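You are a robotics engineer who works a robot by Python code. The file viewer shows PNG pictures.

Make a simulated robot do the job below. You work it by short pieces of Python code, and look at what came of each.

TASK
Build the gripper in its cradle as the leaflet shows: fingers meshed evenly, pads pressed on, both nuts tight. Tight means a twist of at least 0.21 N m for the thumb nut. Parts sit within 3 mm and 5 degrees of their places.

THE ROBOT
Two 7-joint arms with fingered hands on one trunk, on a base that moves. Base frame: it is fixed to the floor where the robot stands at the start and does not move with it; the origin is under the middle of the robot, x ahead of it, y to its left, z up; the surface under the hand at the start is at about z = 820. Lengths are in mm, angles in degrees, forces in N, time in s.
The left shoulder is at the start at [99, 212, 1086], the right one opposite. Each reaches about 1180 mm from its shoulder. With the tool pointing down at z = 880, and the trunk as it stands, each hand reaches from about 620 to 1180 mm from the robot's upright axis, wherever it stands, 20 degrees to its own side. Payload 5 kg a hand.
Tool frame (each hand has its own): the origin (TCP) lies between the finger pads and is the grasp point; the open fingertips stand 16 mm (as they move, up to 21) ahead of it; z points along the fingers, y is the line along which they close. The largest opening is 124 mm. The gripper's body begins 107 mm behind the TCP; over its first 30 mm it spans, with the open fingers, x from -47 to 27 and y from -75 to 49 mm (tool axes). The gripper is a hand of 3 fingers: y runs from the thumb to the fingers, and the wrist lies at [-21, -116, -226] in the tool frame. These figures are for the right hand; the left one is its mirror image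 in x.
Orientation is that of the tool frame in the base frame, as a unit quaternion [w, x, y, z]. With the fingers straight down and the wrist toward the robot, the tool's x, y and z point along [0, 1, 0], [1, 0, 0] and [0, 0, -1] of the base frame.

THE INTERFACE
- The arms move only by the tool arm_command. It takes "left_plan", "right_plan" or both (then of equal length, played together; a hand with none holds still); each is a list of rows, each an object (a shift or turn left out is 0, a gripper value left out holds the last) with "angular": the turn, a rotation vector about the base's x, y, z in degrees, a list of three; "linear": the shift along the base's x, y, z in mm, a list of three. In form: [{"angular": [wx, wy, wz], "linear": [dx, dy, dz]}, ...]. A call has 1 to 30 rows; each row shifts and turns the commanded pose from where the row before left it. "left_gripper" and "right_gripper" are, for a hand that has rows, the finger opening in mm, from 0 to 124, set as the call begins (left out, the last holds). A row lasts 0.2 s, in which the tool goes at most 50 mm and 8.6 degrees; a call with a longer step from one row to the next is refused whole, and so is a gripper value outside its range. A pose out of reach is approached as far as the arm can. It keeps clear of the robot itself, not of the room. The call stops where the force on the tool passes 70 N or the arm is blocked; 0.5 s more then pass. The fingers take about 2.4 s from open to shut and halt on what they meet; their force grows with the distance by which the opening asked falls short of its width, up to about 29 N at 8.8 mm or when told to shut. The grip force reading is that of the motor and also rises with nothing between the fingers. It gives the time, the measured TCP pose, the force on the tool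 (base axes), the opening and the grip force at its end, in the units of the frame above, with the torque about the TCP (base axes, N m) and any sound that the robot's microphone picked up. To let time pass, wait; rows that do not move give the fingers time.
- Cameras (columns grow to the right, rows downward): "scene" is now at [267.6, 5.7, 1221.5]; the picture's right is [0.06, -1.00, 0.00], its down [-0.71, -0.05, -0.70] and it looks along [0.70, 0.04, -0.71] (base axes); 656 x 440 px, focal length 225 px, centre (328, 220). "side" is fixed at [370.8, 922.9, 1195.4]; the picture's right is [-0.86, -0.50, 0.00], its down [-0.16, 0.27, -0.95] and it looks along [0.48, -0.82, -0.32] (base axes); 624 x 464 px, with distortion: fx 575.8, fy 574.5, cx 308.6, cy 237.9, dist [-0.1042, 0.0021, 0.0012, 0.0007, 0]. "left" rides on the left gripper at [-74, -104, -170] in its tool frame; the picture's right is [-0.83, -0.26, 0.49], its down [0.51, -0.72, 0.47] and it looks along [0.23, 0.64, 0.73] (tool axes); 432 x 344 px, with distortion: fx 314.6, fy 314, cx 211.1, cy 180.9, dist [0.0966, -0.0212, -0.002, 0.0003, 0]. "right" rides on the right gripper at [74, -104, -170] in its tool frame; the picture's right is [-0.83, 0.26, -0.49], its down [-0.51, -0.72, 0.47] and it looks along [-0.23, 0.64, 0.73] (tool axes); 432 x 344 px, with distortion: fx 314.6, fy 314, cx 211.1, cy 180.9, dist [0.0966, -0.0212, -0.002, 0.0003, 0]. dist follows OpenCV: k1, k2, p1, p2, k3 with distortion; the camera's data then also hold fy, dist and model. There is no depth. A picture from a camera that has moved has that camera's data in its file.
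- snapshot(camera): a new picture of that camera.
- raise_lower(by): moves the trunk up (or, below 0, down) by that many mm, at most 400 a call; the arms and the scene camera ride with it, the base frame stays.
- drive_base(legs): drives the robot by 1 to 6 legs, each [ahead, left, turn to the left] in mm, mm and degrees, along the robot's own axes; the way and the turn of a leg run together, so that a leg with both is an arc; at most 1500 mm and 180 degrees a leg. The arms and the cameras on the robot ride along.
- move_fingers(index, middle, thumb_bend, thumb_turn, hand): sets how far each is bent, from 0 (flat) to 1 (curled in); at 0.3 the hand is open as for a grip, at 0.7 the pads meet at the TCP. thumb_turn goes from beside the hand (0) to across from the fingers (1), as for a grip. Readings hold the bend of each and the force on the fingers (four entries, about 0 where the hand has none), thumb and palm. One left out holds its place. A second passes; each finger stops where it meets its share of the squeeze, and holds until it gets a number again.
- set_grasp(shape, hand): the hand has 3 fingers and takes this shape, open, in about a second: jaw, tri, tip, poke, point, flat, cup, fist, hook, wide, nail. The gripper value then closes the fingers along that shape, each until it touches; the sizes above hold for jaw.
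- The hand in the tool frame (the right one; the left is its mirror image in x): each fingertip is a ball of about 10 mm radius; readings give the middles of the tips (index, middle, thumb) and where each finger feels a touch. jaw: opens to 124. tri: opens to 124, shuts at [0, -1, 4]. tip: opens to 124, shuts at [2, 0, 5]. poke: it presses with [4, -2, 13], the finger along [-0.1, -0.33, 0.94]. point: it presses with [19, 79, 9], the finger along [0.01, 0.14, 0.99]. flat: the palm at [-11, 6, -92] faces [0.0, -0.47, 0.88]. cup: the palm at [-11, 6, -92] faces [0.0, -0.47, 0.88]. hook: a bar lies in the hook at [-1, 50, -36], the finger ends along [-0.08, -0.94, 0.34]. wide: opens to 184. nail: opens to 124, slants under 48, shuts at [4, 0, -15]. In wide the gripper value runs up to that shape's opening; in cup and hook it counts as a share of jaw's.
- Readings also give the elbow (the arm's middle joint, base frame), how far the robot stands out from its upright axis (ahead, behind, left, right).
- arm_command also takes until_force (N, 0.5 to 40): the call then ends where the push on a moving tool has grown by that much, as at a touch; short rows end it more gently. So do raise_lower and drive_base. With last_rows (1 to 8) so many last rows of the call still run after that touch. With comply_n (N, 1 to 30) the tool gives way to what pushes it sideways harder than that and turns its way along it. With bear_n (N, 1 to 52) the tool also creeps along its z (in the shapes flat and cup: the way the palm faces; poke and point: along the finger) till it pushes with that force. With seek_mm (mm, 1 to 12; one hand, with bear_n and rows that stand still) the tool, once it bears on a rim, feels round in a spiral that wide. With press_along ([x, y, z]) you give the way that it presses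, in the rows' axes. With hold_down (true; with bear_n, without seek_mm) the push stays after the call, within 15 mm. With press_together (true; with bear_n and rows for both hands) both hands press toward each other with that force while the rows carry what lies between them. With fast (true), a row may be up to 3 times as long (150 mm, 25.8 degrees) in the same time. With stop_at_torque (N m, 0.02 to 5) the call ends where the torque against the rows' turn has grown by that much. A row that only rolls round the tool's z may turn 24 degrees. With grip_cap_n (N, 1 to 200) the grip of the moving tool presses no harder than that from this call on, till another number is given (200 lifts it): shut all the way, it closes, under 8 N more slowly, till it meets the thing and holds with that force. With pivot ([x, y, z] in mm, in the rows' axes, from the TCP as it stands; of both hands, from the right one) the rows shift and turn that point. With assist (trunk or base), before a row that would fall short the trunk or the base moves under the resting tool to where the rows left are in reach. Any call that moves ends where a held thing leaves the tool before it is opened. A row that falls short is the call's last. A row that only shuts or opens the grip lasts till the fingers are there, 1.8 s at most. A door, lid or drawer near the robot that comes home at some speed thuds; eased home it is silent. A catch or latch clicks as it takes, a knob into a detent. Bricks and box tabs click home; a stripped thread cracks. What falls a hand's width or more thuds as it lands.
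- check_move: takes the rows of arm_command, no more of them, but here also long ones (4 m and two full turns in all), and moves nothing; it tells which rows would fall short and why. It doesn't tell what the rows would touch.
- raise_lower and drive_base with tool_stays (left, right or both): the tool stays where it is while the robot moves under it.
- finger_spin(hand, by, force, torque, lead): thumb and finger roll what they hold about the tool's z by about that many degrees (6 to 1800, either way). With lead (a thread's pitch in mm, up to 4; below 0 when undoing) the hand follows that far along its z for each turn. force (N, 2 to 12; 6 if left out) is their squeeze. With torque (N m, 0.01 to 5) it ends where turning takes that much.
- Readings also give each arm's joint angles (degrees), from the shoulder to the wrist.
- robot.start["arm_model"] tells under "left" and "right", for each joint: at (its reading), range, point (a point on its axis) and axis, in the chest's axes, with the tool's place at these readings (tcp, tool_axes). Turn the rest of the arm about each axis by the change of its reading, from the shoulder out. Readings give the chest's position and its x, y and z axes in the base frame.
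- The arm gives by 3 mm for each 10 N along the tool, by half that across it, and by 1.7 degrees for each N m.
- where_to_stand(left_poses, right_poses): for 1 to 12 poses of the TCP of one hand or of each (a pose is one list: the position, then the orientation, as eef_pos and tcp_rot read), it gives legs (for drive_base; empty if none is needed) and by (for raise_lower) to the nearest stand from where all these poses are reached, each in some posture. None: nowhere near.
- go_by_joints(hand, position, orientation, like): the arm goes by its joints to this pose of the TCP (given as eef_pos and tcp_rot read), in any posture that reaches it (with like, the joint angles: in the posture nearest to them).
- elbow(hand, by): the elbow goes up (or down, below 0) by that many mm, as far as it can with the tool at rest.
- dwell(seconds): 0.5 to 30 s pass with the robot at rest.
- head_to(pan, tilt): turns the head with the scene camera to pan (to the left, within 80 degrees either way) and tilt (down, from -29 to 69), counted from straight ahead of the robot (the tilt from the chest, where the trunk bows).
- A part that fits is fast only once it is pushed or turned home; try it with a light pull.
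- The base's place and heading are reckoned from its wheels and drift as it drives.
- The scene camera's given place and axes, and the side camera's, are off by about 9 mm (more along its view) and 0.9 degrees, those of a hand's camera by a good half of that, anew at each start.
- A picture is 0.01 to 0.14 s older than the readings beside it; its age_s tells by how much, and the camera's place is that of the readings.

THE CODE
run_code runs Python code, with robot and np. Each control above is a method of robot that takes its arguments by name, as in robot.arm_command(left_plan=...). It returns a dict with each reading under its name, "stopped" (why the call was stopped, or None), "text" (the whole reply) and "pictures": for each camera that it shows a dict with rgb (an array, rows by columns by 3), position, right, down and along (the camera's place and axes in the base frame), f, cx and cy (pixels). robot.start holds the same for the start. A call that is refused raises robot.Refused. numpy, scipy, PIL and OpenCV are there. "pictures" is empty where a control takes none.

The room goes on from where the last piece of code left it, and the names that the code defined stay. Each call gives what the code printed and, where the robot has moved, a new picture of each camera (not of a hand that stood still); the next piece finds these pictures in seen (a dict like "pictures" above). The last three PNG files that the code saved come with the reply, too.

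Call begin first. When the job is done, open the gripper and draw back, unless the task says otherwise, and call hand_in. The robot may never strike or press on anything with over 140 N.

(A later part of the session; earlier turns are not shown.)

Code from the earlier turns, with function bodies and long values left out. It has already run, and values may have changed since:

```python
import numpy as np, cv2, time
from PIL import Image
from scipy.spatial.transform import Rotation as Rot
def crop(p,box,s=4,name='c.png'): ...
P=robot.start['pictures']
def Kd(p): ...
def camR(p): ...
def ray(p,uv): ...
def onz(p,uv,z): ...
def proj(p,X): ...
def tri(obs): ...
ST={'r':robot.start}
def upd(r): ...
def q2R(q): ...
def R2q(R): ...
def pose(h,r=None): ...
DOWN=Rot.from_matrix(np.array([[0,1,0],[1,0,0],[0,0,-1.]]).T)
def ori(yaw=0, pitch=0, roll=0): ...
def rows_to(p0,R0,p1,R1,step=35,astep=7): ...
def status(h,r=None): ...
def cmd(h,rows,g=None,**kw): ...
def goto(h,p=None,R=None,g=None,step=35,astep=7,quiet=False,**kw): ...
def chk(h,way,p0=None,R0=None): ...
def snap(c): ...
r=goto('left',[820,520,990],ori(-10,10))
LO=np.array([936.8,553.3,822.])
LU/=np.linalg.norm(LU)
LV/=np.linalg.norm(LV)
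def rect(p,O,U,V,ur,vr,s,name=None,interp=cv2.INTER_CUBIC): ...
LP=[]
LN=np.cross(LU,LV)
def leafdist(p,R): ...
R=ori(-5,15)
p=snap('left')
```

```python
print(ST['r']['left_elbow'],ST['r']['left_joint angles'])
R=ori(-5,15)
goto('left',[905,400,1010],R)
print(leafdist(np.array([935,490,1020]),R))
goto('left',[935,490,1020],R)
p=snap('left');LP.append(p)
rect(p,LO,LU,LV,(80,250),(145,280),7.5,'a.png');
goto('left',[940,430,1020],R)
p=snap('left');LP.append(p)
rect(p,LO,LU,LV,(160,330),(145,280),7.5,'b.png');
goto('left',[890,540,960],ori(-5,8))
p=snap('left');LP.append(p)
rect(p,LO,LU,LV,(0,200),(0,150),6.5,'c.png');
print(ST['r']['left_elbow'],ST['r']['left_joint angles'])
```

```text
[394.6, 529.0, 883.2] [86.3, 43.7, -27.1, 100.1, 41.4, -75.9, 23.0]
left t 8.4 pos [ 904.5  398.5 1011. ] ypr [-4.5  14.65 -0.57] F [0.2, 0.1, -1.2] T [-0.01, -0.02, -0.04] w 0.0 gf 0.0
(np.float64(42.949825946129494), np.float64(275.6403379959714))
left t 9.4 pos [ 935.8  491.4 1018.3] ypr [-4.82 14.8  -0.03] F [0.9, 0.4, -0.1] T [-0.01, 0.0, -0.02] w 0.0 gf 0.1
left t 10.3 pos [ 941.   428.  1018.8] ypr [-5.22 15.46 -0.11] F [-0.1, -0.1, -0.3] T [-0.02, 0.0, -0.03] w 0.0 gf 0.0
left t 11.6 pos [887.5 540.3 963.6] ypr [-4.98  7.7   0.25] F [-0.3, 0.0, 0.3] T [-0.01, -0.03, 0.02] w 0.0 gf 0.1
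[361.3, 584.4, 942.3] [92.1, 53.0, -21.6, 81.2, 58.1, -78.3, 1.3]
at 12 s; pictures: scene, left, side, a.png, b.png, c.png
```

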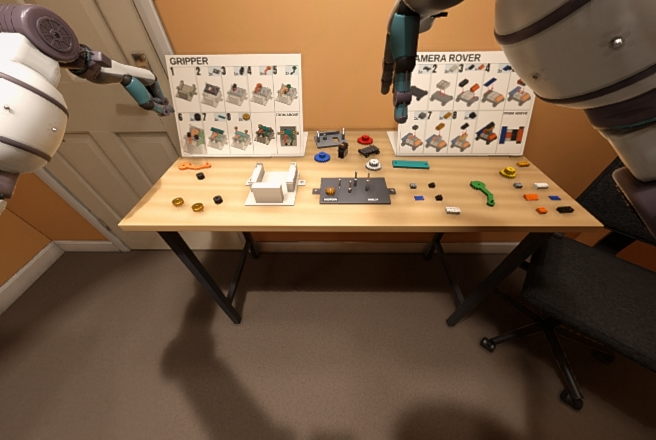

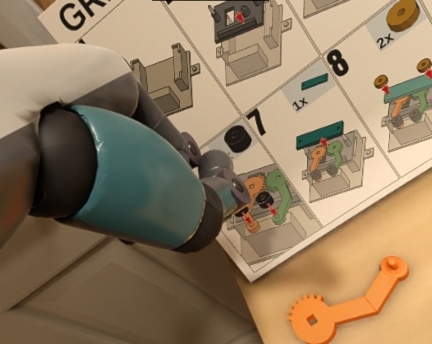

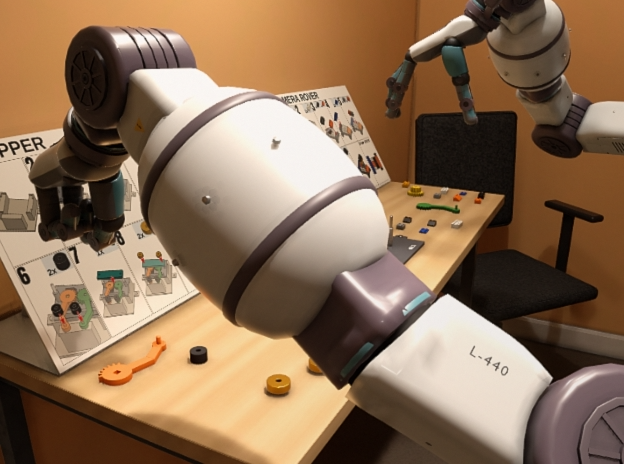

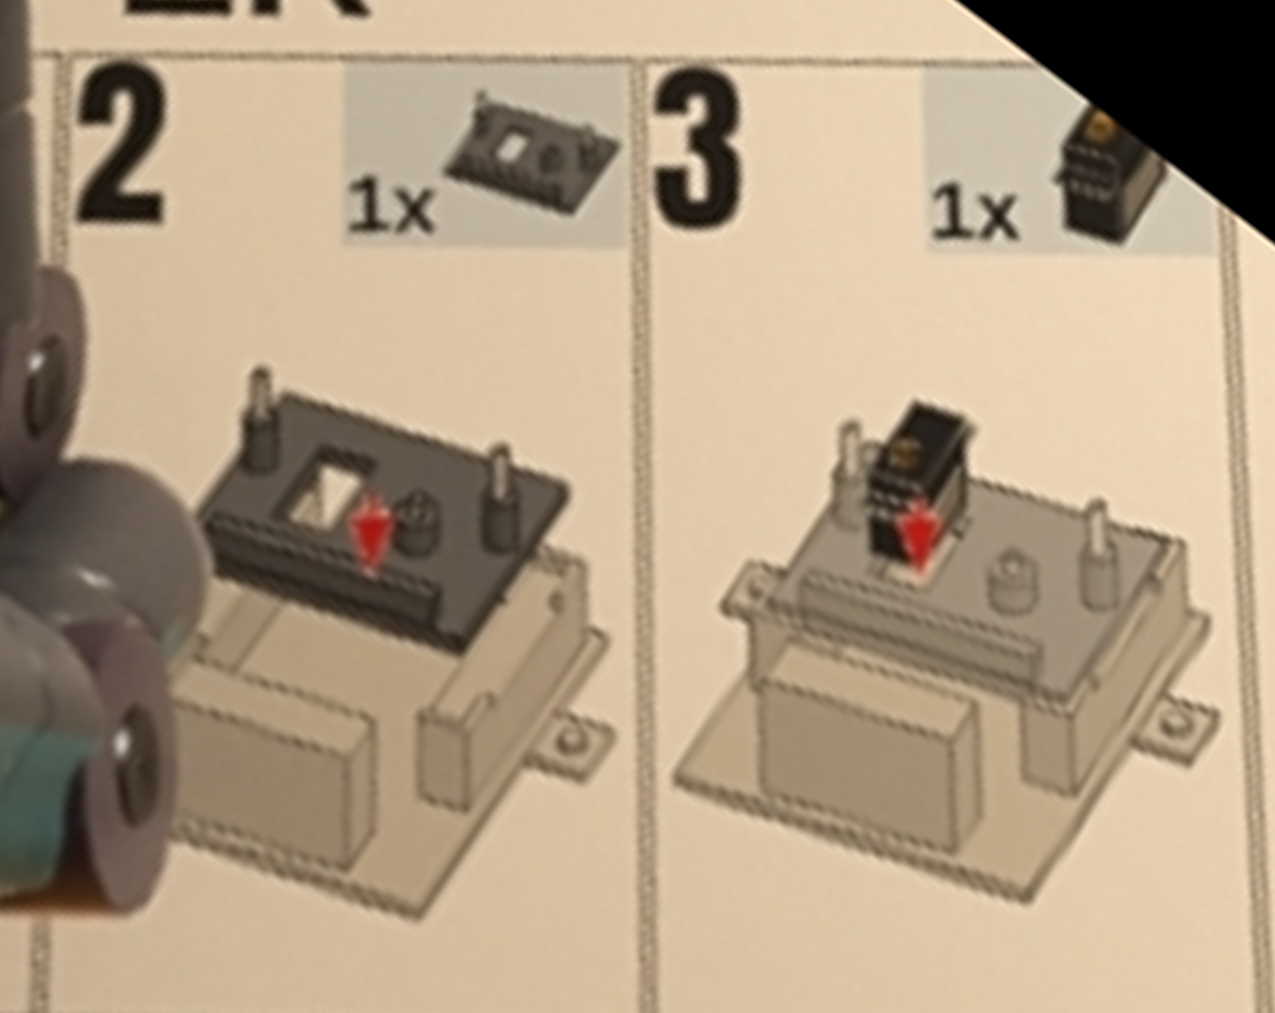

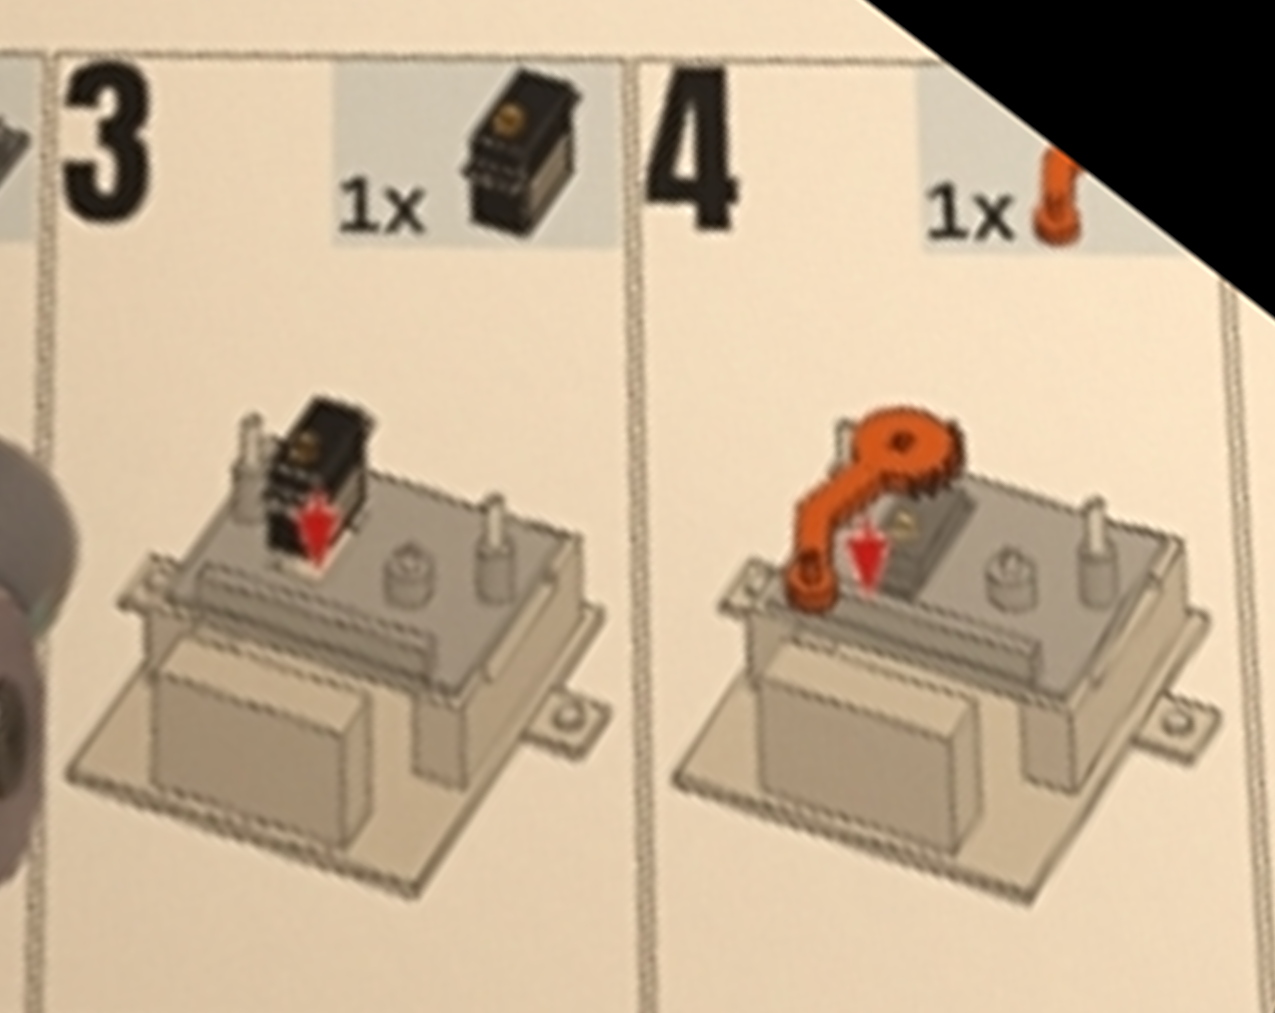

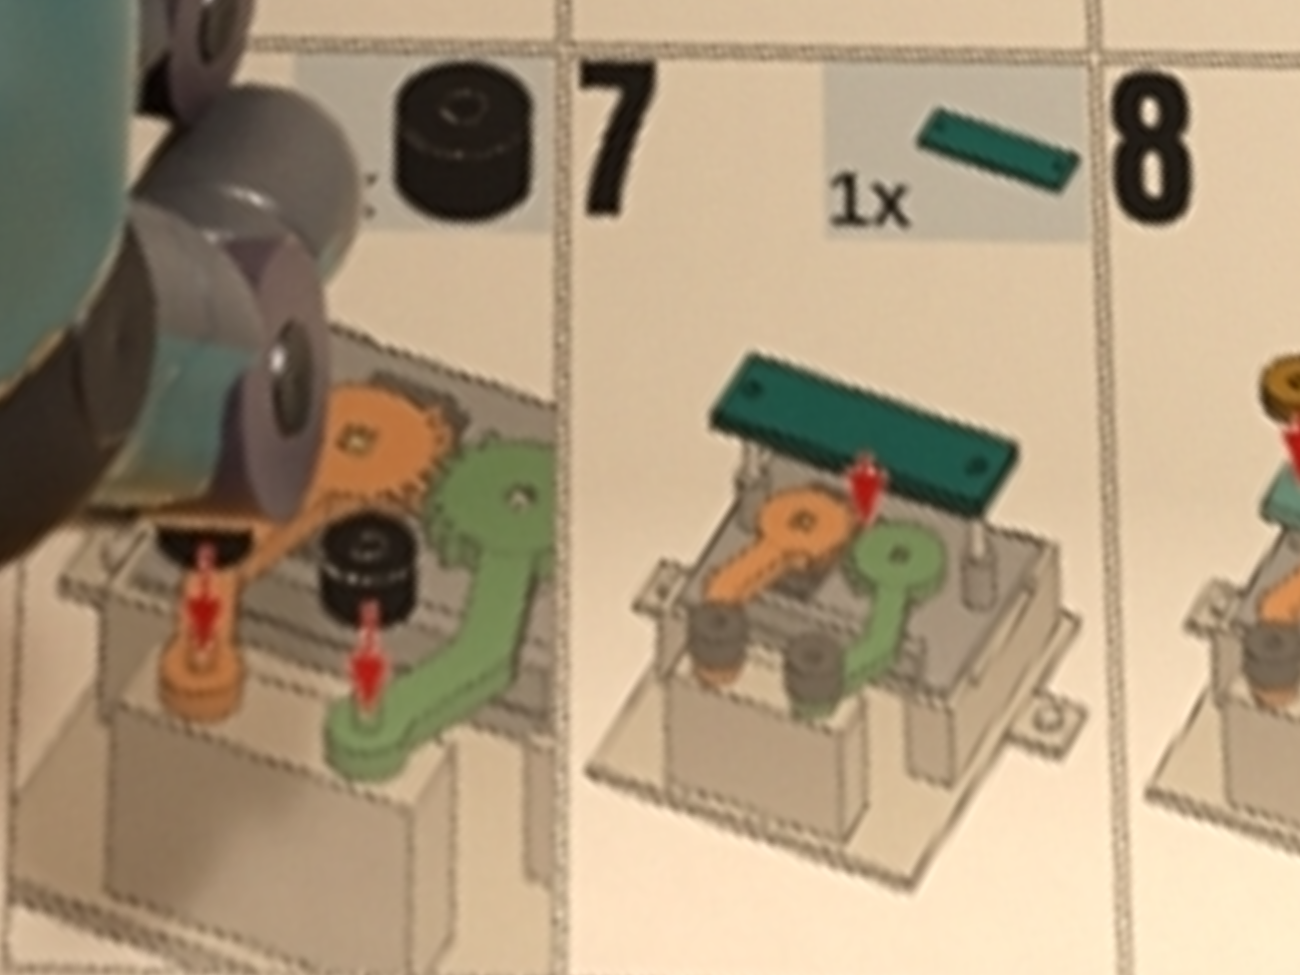

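```python
goto('left',[780,420,1000],ori(-20,0))
r=upd(robot.raise_lower(by=100)); print(r['text'])
r=upd(robot.set_grasp(shape='wide',hand='left'))
r=upd(robot.set_grasp(shape='wide',hand='right'))
```

```text
left t 13.2 pos [782.5 419.7 998.5] ypr [-19.95   0.09  -0.07] F [-0.6, 1.6, 0.9] T [0.02, -0.02, -0.03] w 0.0 gf 0.1
t: 15.0
left_eef_pos: [781.2, 421.5, 1096.6]
left_tcp_rot: [0.001, 0.819, 0.574, -0.002]
left_force: [0.7, 0.1, 0.5]
left_ft_torque: [-0.03, 0.01, 0.02]
left_width: 0.0
left_grasp_force: 0.1
left_shape: fist
left_bend: [1.0, 1.0, 0.84, 0.83]
left_finger forces: [0.0, 0.0, 0.0, 0.1, 0.0, 0.0]
left_fingertips: [[-7.4, -7.5, -69.1], [13.8, -9.2, -69.1], [-28.0, 20.6, -22.7]]
left_joint angles: [87.1, 51.4, -19.0, 95.7, 66.3, -95.3, 1.8]
left_elbow: [355.2, 578.0, 1033.7]
right_eef_pos: [705.7, -75.8, 1179.3]
right_tcp_rot: [-0.001, 0.707, 0.707, -0.001]
right_force: [0.2, 0.3, 0.4]
right_ft_torque: [-0.02, 0.01, -0.02]
right_width: 123.8
right_grasp_force: 0.1
right_shape: jaw
right_bend: [0.3, 0.3, 0.3, 0.97]
right_finger forces: [0.1, 0.0, 0.0, 0.0, 0.0, 0.0]
right_fingertips: [[9.4, 71.1, 4.2], [-16.1, 71.9, 4.3], [0.5, -72.0, 1.6]]
right_joint angles: [110.9, 30.7, -46.8, 113.3, 56.2, -115.2, 59.3]
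right_elbow: [503.7, -433.6, 1128.6]
trunk travel left (down, up): [-375.0, 188.0]
robot x, y, heading: [4.4, -2.5, -0.0]
stands out: [842.0, 278.0, 670.0, 525.0]
chest position: [65.2, 0.7, 1191.6]
chest axes: [[0.855, -0.0001, -0.5187], [0.0, 1.0, -0.0001], [0.5187, 0.0001, 0.855]]
head pan, tilt: [3.6, 45.5]
at 17 s; pictures: scene, right, left, side
```

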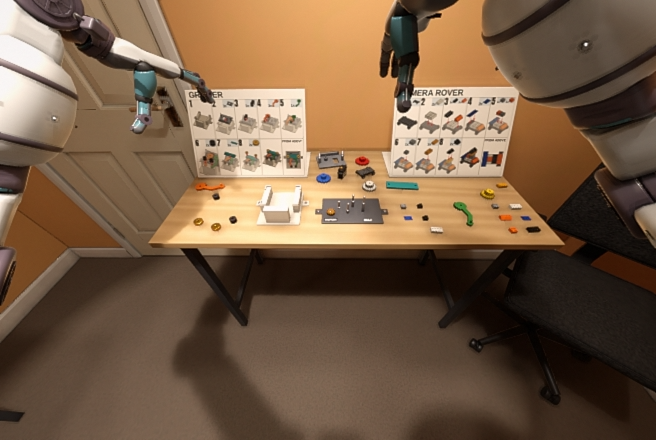

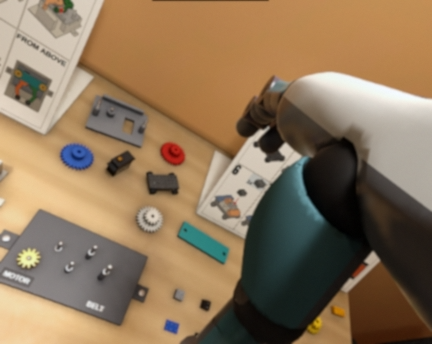

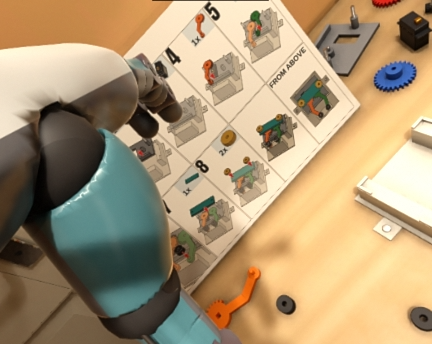

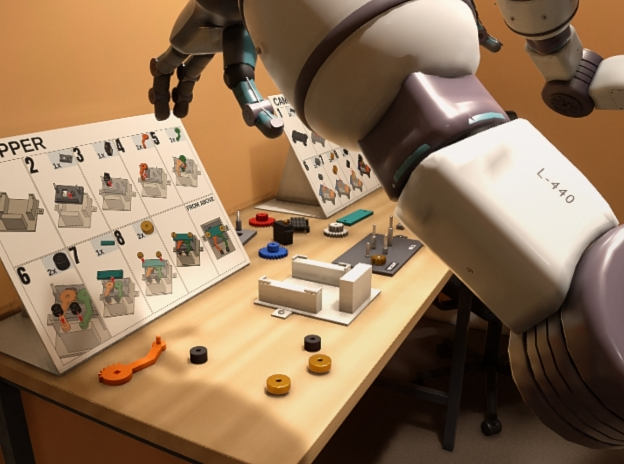

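```python
# nominal camera in the tool frame, from the data
def camtool(h,p,r):
    t,R=pose(h,r); return R.inv().apply(np.array(p['position'])-t), R.inv()*Rot.from_matrix(camR(p))
for h in('left','right'):
    print(camtool(h,P[h],robot.start)[0],camtool(h,P[h],robot.start)[1].as_matrix().round(4))
CT={'left':np.array([-74,-104,-170.]),'right':np.array([74,-104,-170.])}
CR={h:DOWN.inv()*Rot.from_matrix(camR(P[h])) for h in CT}
def lookpos(h,tgt,dist,R,pix=None):
    if pix is None: pix=(305,175) if h=='left' else (117,175)
    v=np.array([(pix[0]-211.1)/314.6,(pix[1]-180.9)/314,1]);v/=np.linalg.norm(v)
    return np.array(tgt,float)-R.apply(CT[h]+CR[h].apply(v)*dist)
HP=np.array([[x,y,z] for x in(-37,37) for y,z in((118,0),(91,15),(-83,15),(-114,0),(90,-80),(40,-159))])
def clear(p,R):
    X=R.apply(HP)+p
    d=(X-LO)@LN; 
    return round(X[:,2].min()),round(d.min())
views=[]
for yaw,pi,ro,d in [(-20,0,0,360),(-45,0,0,340),(-70,0,0,340),(-70,-15,10,340),(-45,-20,-10,340),(-20,-25,0,330),(5,-20,12,350),(20,0,0,360),(0,15,-12,380),(-30,15,15,400)]:
    R=ori(yaw,pi,ro);p=lookpos('left',[775,190,850],d,R);views.append((p,R));print(p,clear(p,R))
chk('left',views)
```

```text
[ -72.54 -103.96 -169.94] [[-0.83  0.51  0.23]
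 [-0.26 -0.72  0.64]
 [ 0.49  0.47  0.73]]
[  73.3 -103.8 -170.2] [[-0.83 -0.51 -0.23]
 [ 0.26 -0.72  0.64]
 [-0.49  0.47  0.73]]
[713.84 300.17 979.78] (965, 167)
[773.62 307.53 963.12] (948, 121)
[823.42 297.11 963.12] (948, 110)
[815.89 256.71 993.15] (949, 122)
[813.71 293.46 970.04] (919, 76)
[777.73 276.16 978.17] (926, 99)
[ 732.6   241.82 1008.37] (956, 159)
[657.33 235.09 979.78] (965, 222)
[639.81 301.72 944.17] (901, 235)
[655.99 303.18 992.7 ] (948, 250)
every row is in reach
left fingertips at the last pose, as now bent (base frame): [[729.0, 246.0, 1035.0], [741.0, 266.0, 1040.0], [562.0, 351.0, 985.0]]
at 17 s; pictures: scene, side
```

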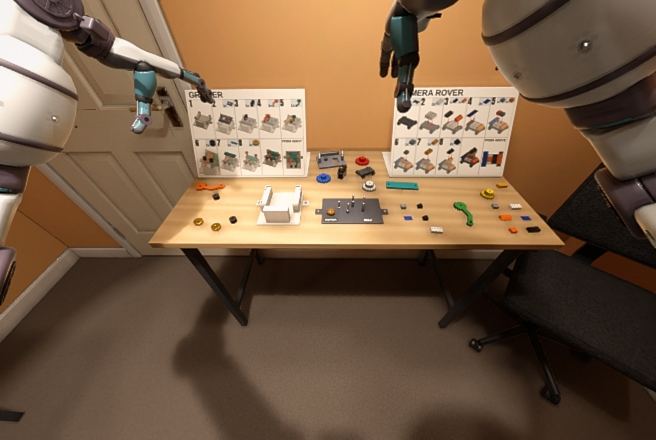

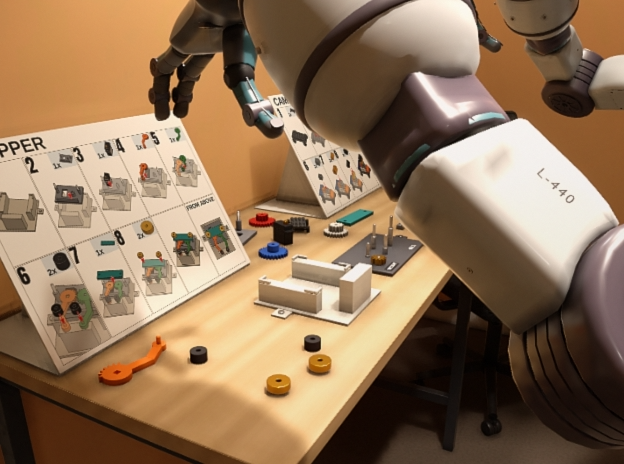

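```python
import pickle
DB=[]
def shot(h,wait=0.6,tag=''):
    if wait: upd(robot.dwell(seconds=wait))
    r=robot.snapshot(camera=h); p=r['pictures'][h]
    rr=r if h+'_eef_pos' in r else ST['r']
    p['h']=h; p['tcp']=np.array(rr[h+'_eef_pos']) if h in CT else None; p['q']=rr[h+'_tcp_rot'] if h in CT else None; p['tag']=tag;p['r']={k:v for k,v in rr.items() if k not in('pictures','text')}
    DB.append(p); return p
def sheet(ims,name,cols=3,s=1):
    ims=[(i['rgb'] if isinstance(i,dict) else np.array(i)) for i in ims]
    H=max(i.shape[0] for i in ims);W=max(i.shape[1] for i in ims);rows=(len(ims)+cols-1)//cols
    o=np.zeros((H*rows,W*cols,3),'u1')
    for k,i in enumerate(ims): o[(k//cols)*H:(k//cols)*H+i.shape[0],(k%cols)*W:(k%cols)*W+i.shape[1]]=i
    im=Image.fromarray(o)
    if s!=1: im=im.resize((int(im.width*s),int(im.height*s)),Image.BICUBIC)
    im.save(name)
for p,R in views:
    r=goto('left',p,R,quiet=True)
    if r['stopped']:break
    s=shot('left',0.8); a,b=camtool('left',s,s['r'])
    print(s['tcp']-p,a,(b*CR['left'].inv()).as_rotvec(degrees=True),ST['r']['left_elbow'])
sheet(DB,'a.png',4)
```

```text
[ 0.56  0.63 -1.18] [ -73.9  -105.41 -171.1 ] [-0.04 -0.03  0.12] [308.8, 572.4, 962.7]
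[-0.12 -1.53  1.28] [ -74.49 -104.78 -170.86] [0.05 0.03 0.17] [346.9, 548.1, 967.7]
[-2.32 -0.61 -0.02] [ -74.45 -105.17 -169.74] [-0.07  0.2   0.19] [412.6, 501.2, 994.0]
[1.81 3.19 0.45] [ -76.36 -104.3  -170.93] [ 0.11  0.01 -0.08] [441.4, 483.3, 1022.4]
[-1.11 -2.56  1.26] [ -74.16 -104.94 -169.17] [-0.09  0.15  0.07] [447.2, 483.6, 1034.0]
[-0.33  2.14 -0.87] [ -73.47 -104.1  -170.18] [ 0.01 -0.08  0.08] [433.0, 509.5, 1041.1]
[ 1.7  -1.12 -1.97] [ -73.36 -106.36 -169.38] [0.16 0.03 0.  ] [431.2, 532.8, 1117.9]
[0.07 0.41 1.72] [ -72.78 -103.68 -169.39] [0.03 0.01 0.09] [351.9, 601.3, 1105.5]
[-0.91 -1.12  0.33] [ -71.75 -103.87 -170.05] [-0.03 -0.13  0.1 ] [161.7, 682.4, 1149.8]
[1.01 0.72 0.  ] [ -74.29 -103.41 -170.19] [ 0.18 -0.17  0.16] [187.4, 678.6, 1146.5]
at 39 s; pictures: scene, left, side, a.png
```

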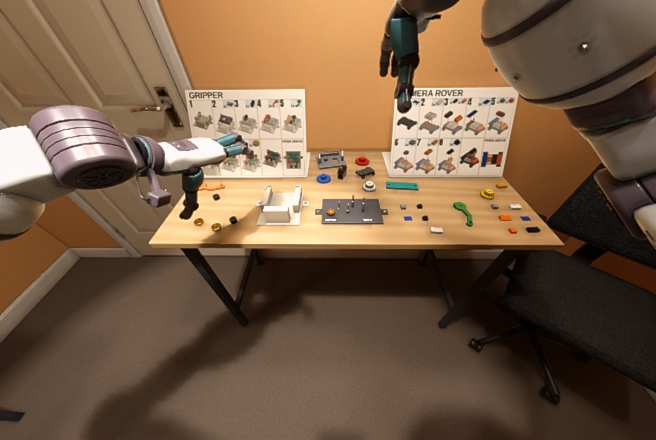

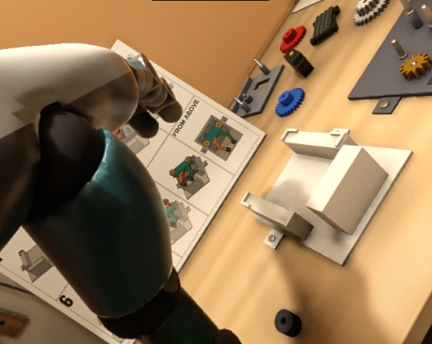

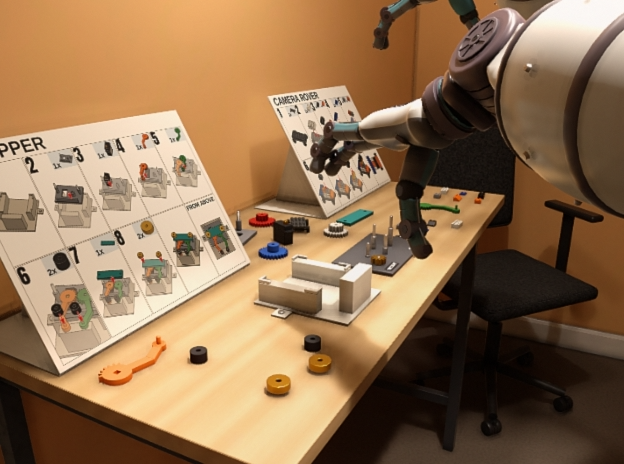

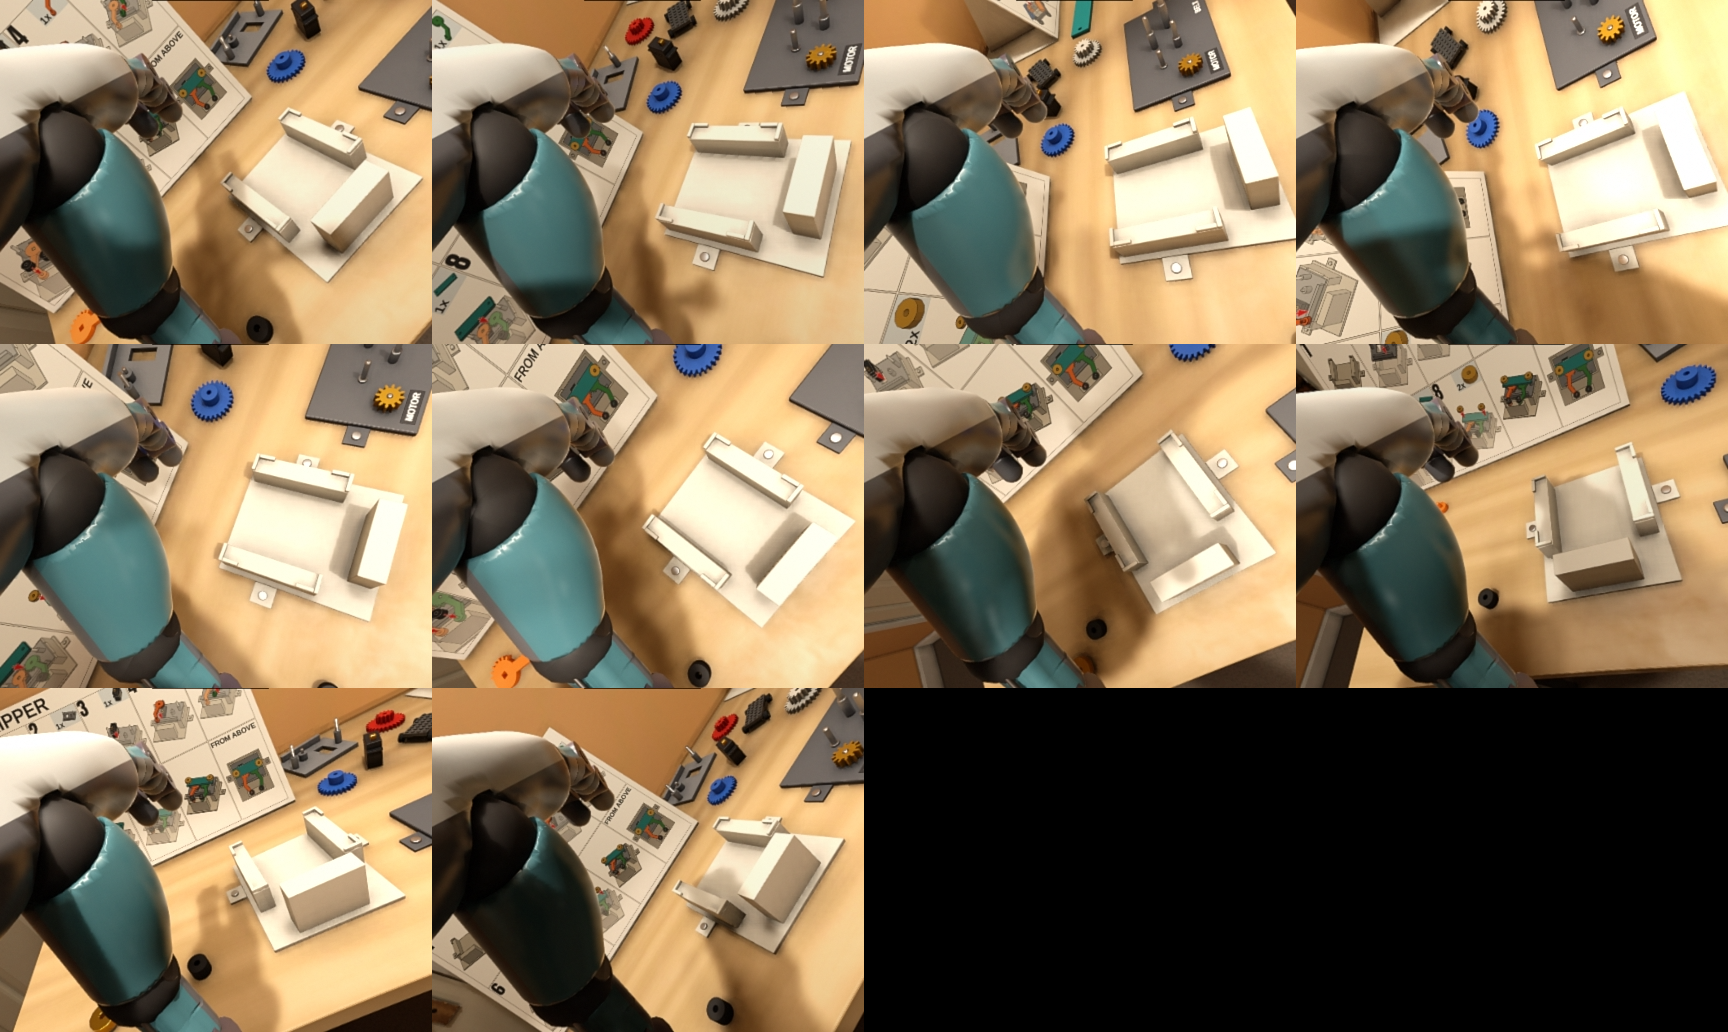

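```python
from PIL import ImageDraw
def zoom(p,box,s=5,name='a.png',grid=20,lines=None,pts=None,gamma=1,ret=False):
    rgb=p['rgb']
    if gamma!=1: rgb=(255*(rgb/255.)**gamma).astype('u1')
    x0,y0,x1,y1=[int(a) for a in box]
    im=Image.fromarray(rgb).crop((x0,y0,x1,y1)).resize(((x1-x0)*s,(y1-y0)*s),Image.BICUBIC)
    d=ImageDraw.Draw(im)
    f=lambda u:((u[0]-x0+.5)*s-.5,(u[1]-y0+.5)*s-.5)
    if grid:
        for x in range((x0//grid+1)*grid,x1,grid):
            X=f((x,0))[0]; d.line([(X,0),(X,8)],fill=(255,0,0)); d.text((X+2,8),str(x),fill=(255,0,0))
            for y in range((y0//grid+1)*grid,y1,grid):
                Y=f((0,y))[1]; d.line([(X-2,Y),(X+2,Y)],fill=(0,120,255)); d.line([(X,Y-2),(X,Y+2)],fill=(0,120,255))
        for y in range((y0//grid+1)*grid,y1,grid):
            Y=f((0,y))[1]; d.line([(0,Y),(8,Y)],fill=(255,0,0)); d.text((10,Y-5),str(y),fill=(255,0,0))
    for L in (lines or []):
        d.line([f(u) for u in proj(p,L)],fill=(255,0,255),width=1)
    if pts is not None and len(pts):
        for u in pts:
            X,Y=f(u); d.ellipse([X-1,Y-1,X+1,Y+1],fill=(255,0,255))
    if name: im.save(name)
    return im
zoom(DB[1],(210,80,432,290),5,'a.png',gamma=2)
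zoom(DB[5],(200,70,432,290),5,'b.png',gamma=2)
zoom(DB[7],(215,85,400,270),6,'c.png',gamma=1);
```

```text
at 39 s; pictures: a.png, b.png, c.png
```

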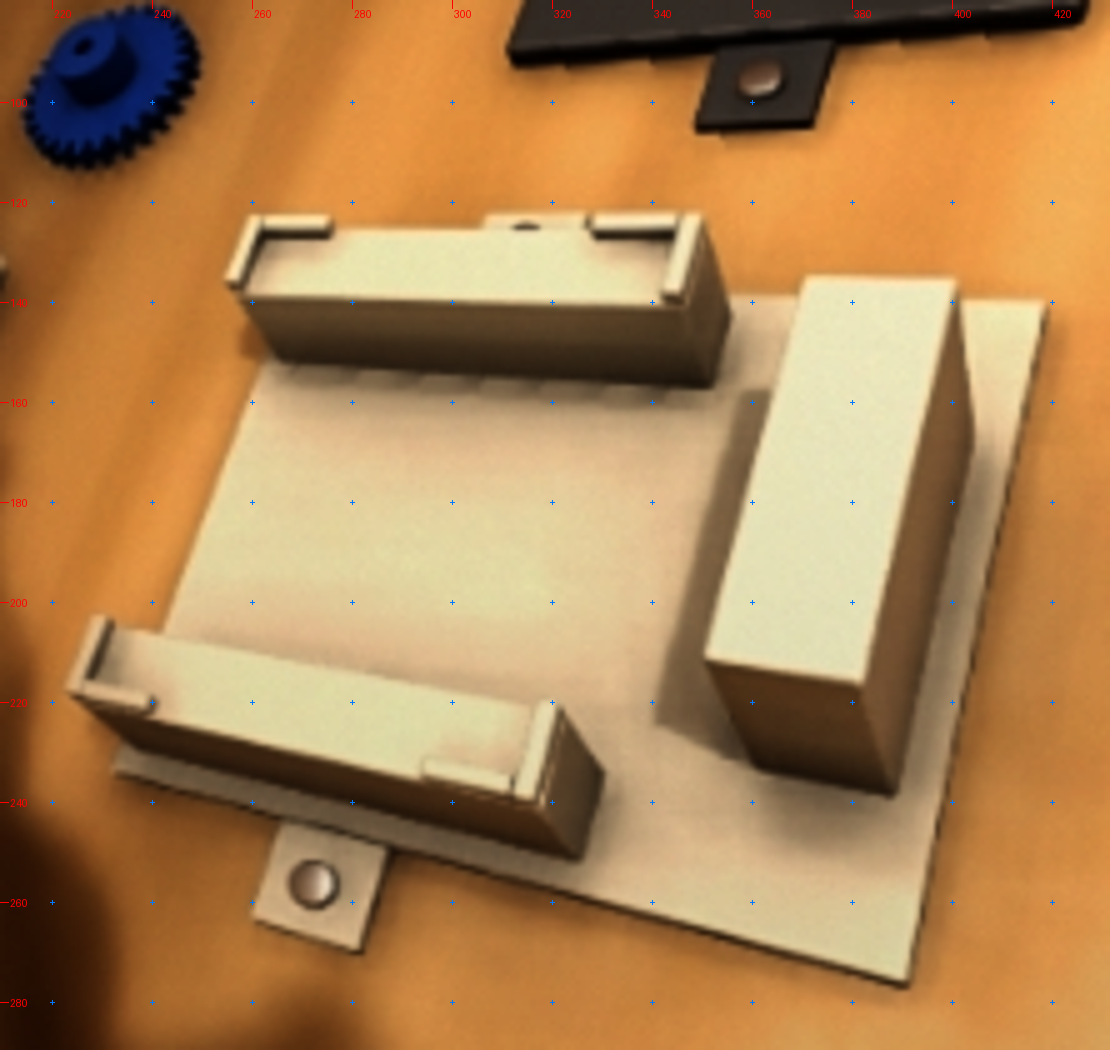

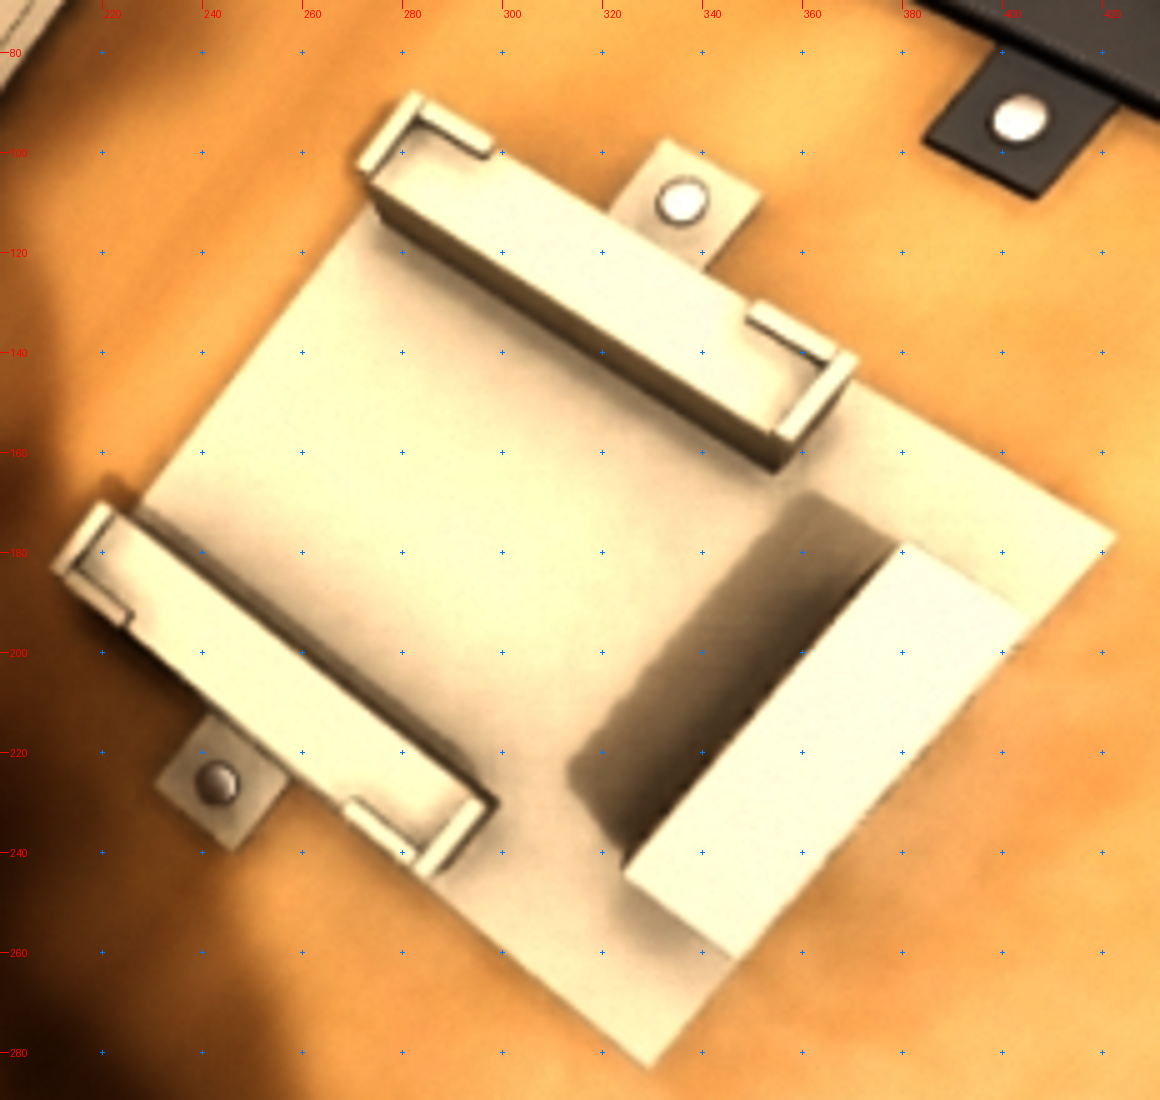

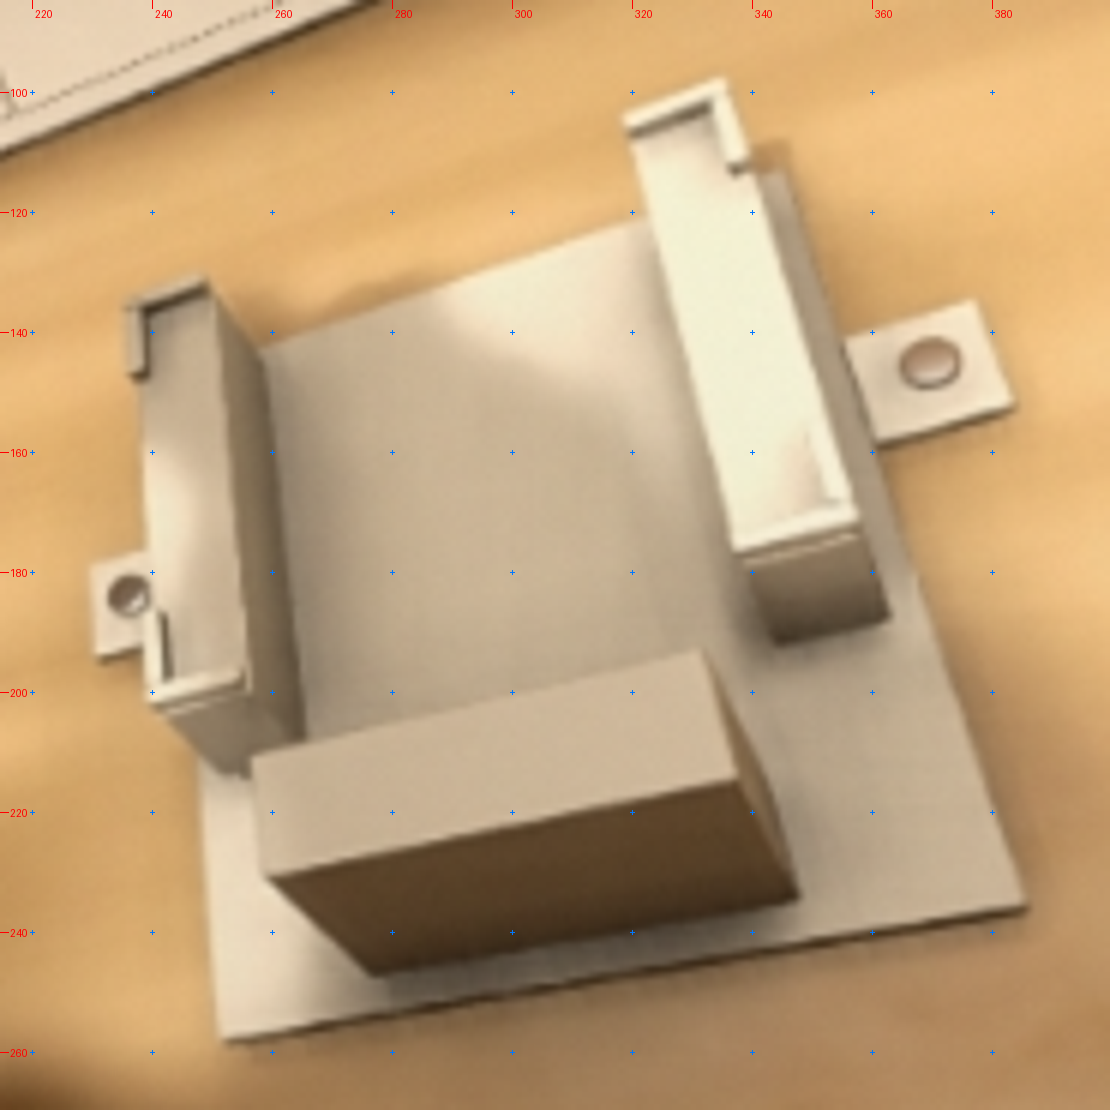

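```python
def uz(XY,x0,y0,s): return np.array([x0+(XY[0]+.5)/s-.5,y0+(XY[1]+.5)/s-.5])
pk={'FL':[(908,982),(648,1068),(221,1040)],'FR':[(1047,302),(1116,537),(1027,903)],
'kBL':[(706,657),(623,874),(250,757)],'kFL':[(863,683),(738,960),(263,877)],'kFR':[(956,280),(1031,617),(739,776)],'kBR':[(806,276),(904,541),(700,648)],
'sL':[(314,884),(217,783),(129,596)],'bBR':[(251,216),(414,91),(722,78)],'bFR':[(700,214),(859,360),(858,517)],'bBL':[(66,690),(52,567),(124,302)],'bFL':[(530,797),(428,878),(147,700)],'wRin':[(683,306),(778,437),(742,562)]}
zz=[(1,210,80,5),(5,200,70,5),(7,215,85,6)]
for k,v in pk.items():
    X,e=tri([(DB[z[0]],uz(a,*z[1:])) for a,z in zip(v,zz)]); print(k,X,e)
```

```text
FL [690.9  260.65 838.73] [array([-8.9, -3.9]), array([1.6, 3.8]), array([1.5, 3.2])]
FR [696.01 132.11 839.69] [array([-8.2, -1.2]), array([2.8, 3. ]), array([2. , 3.5])]
kBL [718.61 232.29 890.07] [array([-8.1, -2.9]), array([1.9, 3.5]), array([1.7, 3.3])]
kFL [697.76 231.34 889.74] [array([-9.2, -3.2]), array([1.9, 4.1]), array([1.8, 3.5])]
kFR [701.1  161.3  889.39] [array([-9.2, -1.3]), array([3.3, 3.5]), array([2. , 3.6])]
kBR [721.53 162.68 890.84] [array([-8. , -1.2]), array([3.1, 3.2]), array([1.9, 3.1])]
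sL [788.84 276.64 839.23] [array([-4.9, -2.6]), array([0.6, 2.7]), array([1.6, 2.2])]
bBR [840.6  143.41 876.78] [array([-4. , -1.2]), array([1.7, 2.1]), array([1.5, 1.8])]
bFR [746.41 139.43 875.53] [array([-6.2, -1.1]), array([2.4, 2.6]), array([1.8, 2.7])]
bBL [837.66 260.69 873.79] [array([-3.8, -2. ]), array([0.5, 2.3]), array([1.6, 1.8])]
bFL [741.99 256.92 874.87] [array([-6.5, -3.3]), array([0.8, 3.2]), array([1.7, 2.9])]
wRin [746.94 156.27 869.35] [array([-7.4, -1. ]), array([3.2, 3.5]), array([2.3, 2.3])]
at 39 s; pictures: none, as the robot has not moved
```

```python
for k in('FL','FR','sL'):
    print(k,[onz(DB[z[0]],uz(a,*z[1:]),823) for a,z in zip(pk[k],zz)])
from scipy.optimize import least_squares
def corr(p,c):
    # c: rotvec (deg) and shift (mm) in the camera's axes
    R=camR(p); R2=R@Rot.from_rotvec(c[:3],degrees=True).as_matrix()
    q=dict(p); q['position']=np.array(p['position'])+R@np.array(c[3:6]); q['right'],q['down'],q['along']=R2.T; return q
def f(c):
    e=[]
    for k,v in pk.items():
        ob=[(corr(DB[z[0]],c),uz(a,*z[1:])) for a,z in zip(v,zz)]
        X,_=tri(ob); e+=[proj(p,X)[0]-u for p,u in ob]
    return np.r_[np.ravel(e),c[:3]*0.3,c[3:]*0.03]
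o=least_squares(f,np.zeros(6)); print(o.x,np.std(o.fun))
for k,v in pk.items():
    X,e=tri([(corr(DB[z[0]],o.x),uz(a,*z[1:])) for a,z in zip(v,zz)]); print(k,X,e)
```

```text
FL [array([686.57, 258.17, 823.  ]), array([692.34, 260.83, 823.  ]), array([700.13, 268.74, 823.  ])]
FR [array([692.15, 122.03, 823.  ]), array([697.67, 126.94, 823.  ]), array([705.5 , 132.84, 823.  ])]
sL [array([790.48, 274.87, 823.  ]), array([794.19, 277.75, 823.  ]), array([803.53, 286.42, 823.  ])]
[ -0.75  -0.6   -1.16  -2.55  11.44 -12.26] 0.3136855633014915
FL [681.33 272.69 823.69] [array([-0.5,  0. ]), array([ 0.4, -0.3]), array([-0.3,  0.3])]
FR [690.35 135.37 824.32] [array([-0.2,  0.2]), array([ 0.5, -0.5]), array([-0.4,  0.2])]
kBL [711.67 243.22 878.54] [array([ 0., -0.]), array([ 0. , -0.4]), array([-0.3,  0.2])]
kFL [689.43 241.54 878.21] [array([ 0.1, -0.2]), array([-0.2, -0.3]), array([-0.2,  0.3])]
kFR [694.99 166.69 877.45] [array([-0.2,  0.1]), array([ 0.3, -0.3]), array([-0.2,  0.2])]
kBR [716.83 168.78 878.83] [array([-0.1,  0.3]), array([ 0.4, -0.2]), array([-0.2, -0.1])]
sL [785.45 292.71 824.42] [array([-0.2,  0.3]), array([ 0.4, -0.1]), array([-0.1, -0.1])]
bBR [845.56 151.33 862.53] [array([0.1, 0.2]), array([0.1, 0.1]), array([ 0.1, -0.4])]
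bFR [744.19 144.56 862.13] [array([0.4, 0.2]), array([ 0. , -0.3]), array([-0.2, -0.1])]
bBL [838.19 277.14 860.98] [array([0.1, 0.3]), array([0.3, 0.1]), array([ 0. , -0.4])]
bFL [735.93 270.26 862.48] [array([ 0.2, -0.1]), array([-0.2, -0.3]), array([-0.2,  0.2])]
wRin [744.29 162.62 855.54] [array([-0.9,  0.5]), array([1.1, 0.6]), array([ 0.4, -0.4])]
at 39 s; pictures: none, as the robot has not moved
```

```python
T1=LO+LU*330+LV*90
views=[]
for yaw,pi,ro,d in [(-10,20,0,400),(25,15,0,400),(35,0,-15,400),(10,-5,20,420),(-20,5,25,420),(-45,10,10,400),(-50,20,-15,380),(-15,30,-25,400),(-15,10,0,520)]:
    R=ori(yaw,pi,ro);p=lookpos('left',T1,d,R);views.append((p,R));print(p,clear(p,R))
chk('left',views)
```

```text
[ 842.98  337.25 1018.32] (976, 82)
[ 815.69  236.15 1032.35] (996, 112)
[ 825.36  259.56 1041.08] (1017, 97)
[ 879.95  224.16 1113.26] (1079, 64)
[ 855.61  275.97 1091.66] (1055, 93)
[ 926.93  367.47 1057.27] (1022, 24)
[991.92 409.96 981.55] (931, -59)
[876.94 406.7  943.96] (873, 21)
[ 795.48  368.25 1132.3 ] (1103, 155)
left hand would fall short: row 7 (row 7: the arm is stretched; short by 9.0 mm and 2.0 degrees; another posture of the arm reaches the last pose; with assist the robot looks for a place from which the rows are in reach)
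left fingertips at the last pose, as now bent (base frame): [[885.0, 335.0, 1167.0], [893.0, 358.0, 1166.0], [694.0, 396.0, 1134.0]]
at 39 s; pictures: scene, side
```

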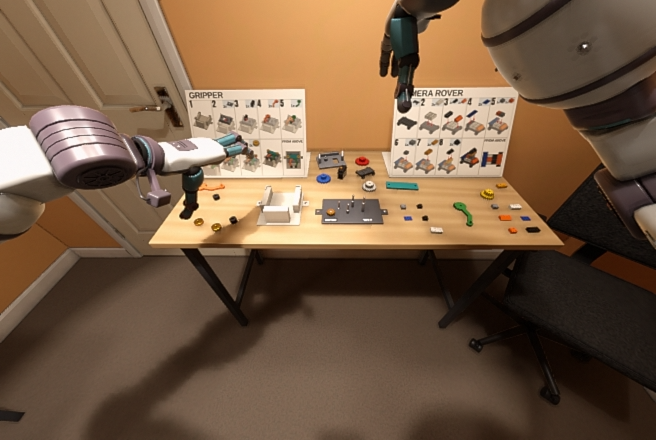

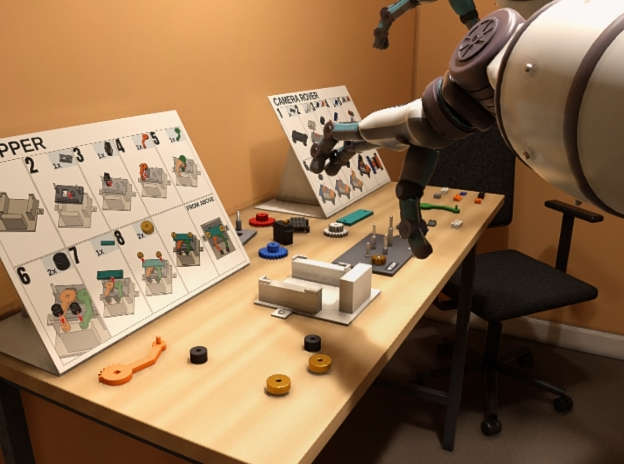

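```python
goto('right',[740,-300,1120],ori(10,0))
views=[]
for yaw,pi,ro,d in [(-10,20,0,400),(25,15,0,400),(35,0,-15,400),(10,-5,20,420),(-20,5,25,420),(-45,10,10,400),(-40,15,-10,380),(-15,25,-20,400),(-15,10,0,520)]:
    R=ori(yaw,pi,ro)
    while clear(lookpos('left',T1,d,R),R)[1]<65: d+=10
    p=lookpos('left',T1,d,R);views.append((p,R));print(d,p,clear(p,R))
n0=len(DB)
for p,R in views:
    r=goto('left',p,R,quiet=True)
    if r['stopped']:break
    s=shot('left',0.8)
sheet(DB[n0:],'a.png',3)
```

```text
right t 41.2 pos [ 740.7 -297.7 1117.5] ypr [10.14 -0.07  0.09] F [1.1, -0.3, 0.1] T [0.02, 0.01, 0.01] w 183.8 gf 0.0
400 [ 842.98  337.25 1018.32] (976, 82)
400 [ 815.69  236.15 1032.35] (996, 112)
400 [ 825.36  259.56 1041.08] (1017, 97)
430 [ 875.65  220.74 1121.62] (1087, 71)
420 [ 855.61  275.97 1091.66] (1055, 93)
460 [ 892.61  391.52 1100.21] (1065, 71)
540 [ 882.47  493.11 1106.23] (1064, 71)
450 [837.09 422.57 992.  ] (932, 71)
520 [ 795.48  368.25 1132.3 ] (1103, 155)
at 63 s; pictures: scene, right, left, side, a.png
```

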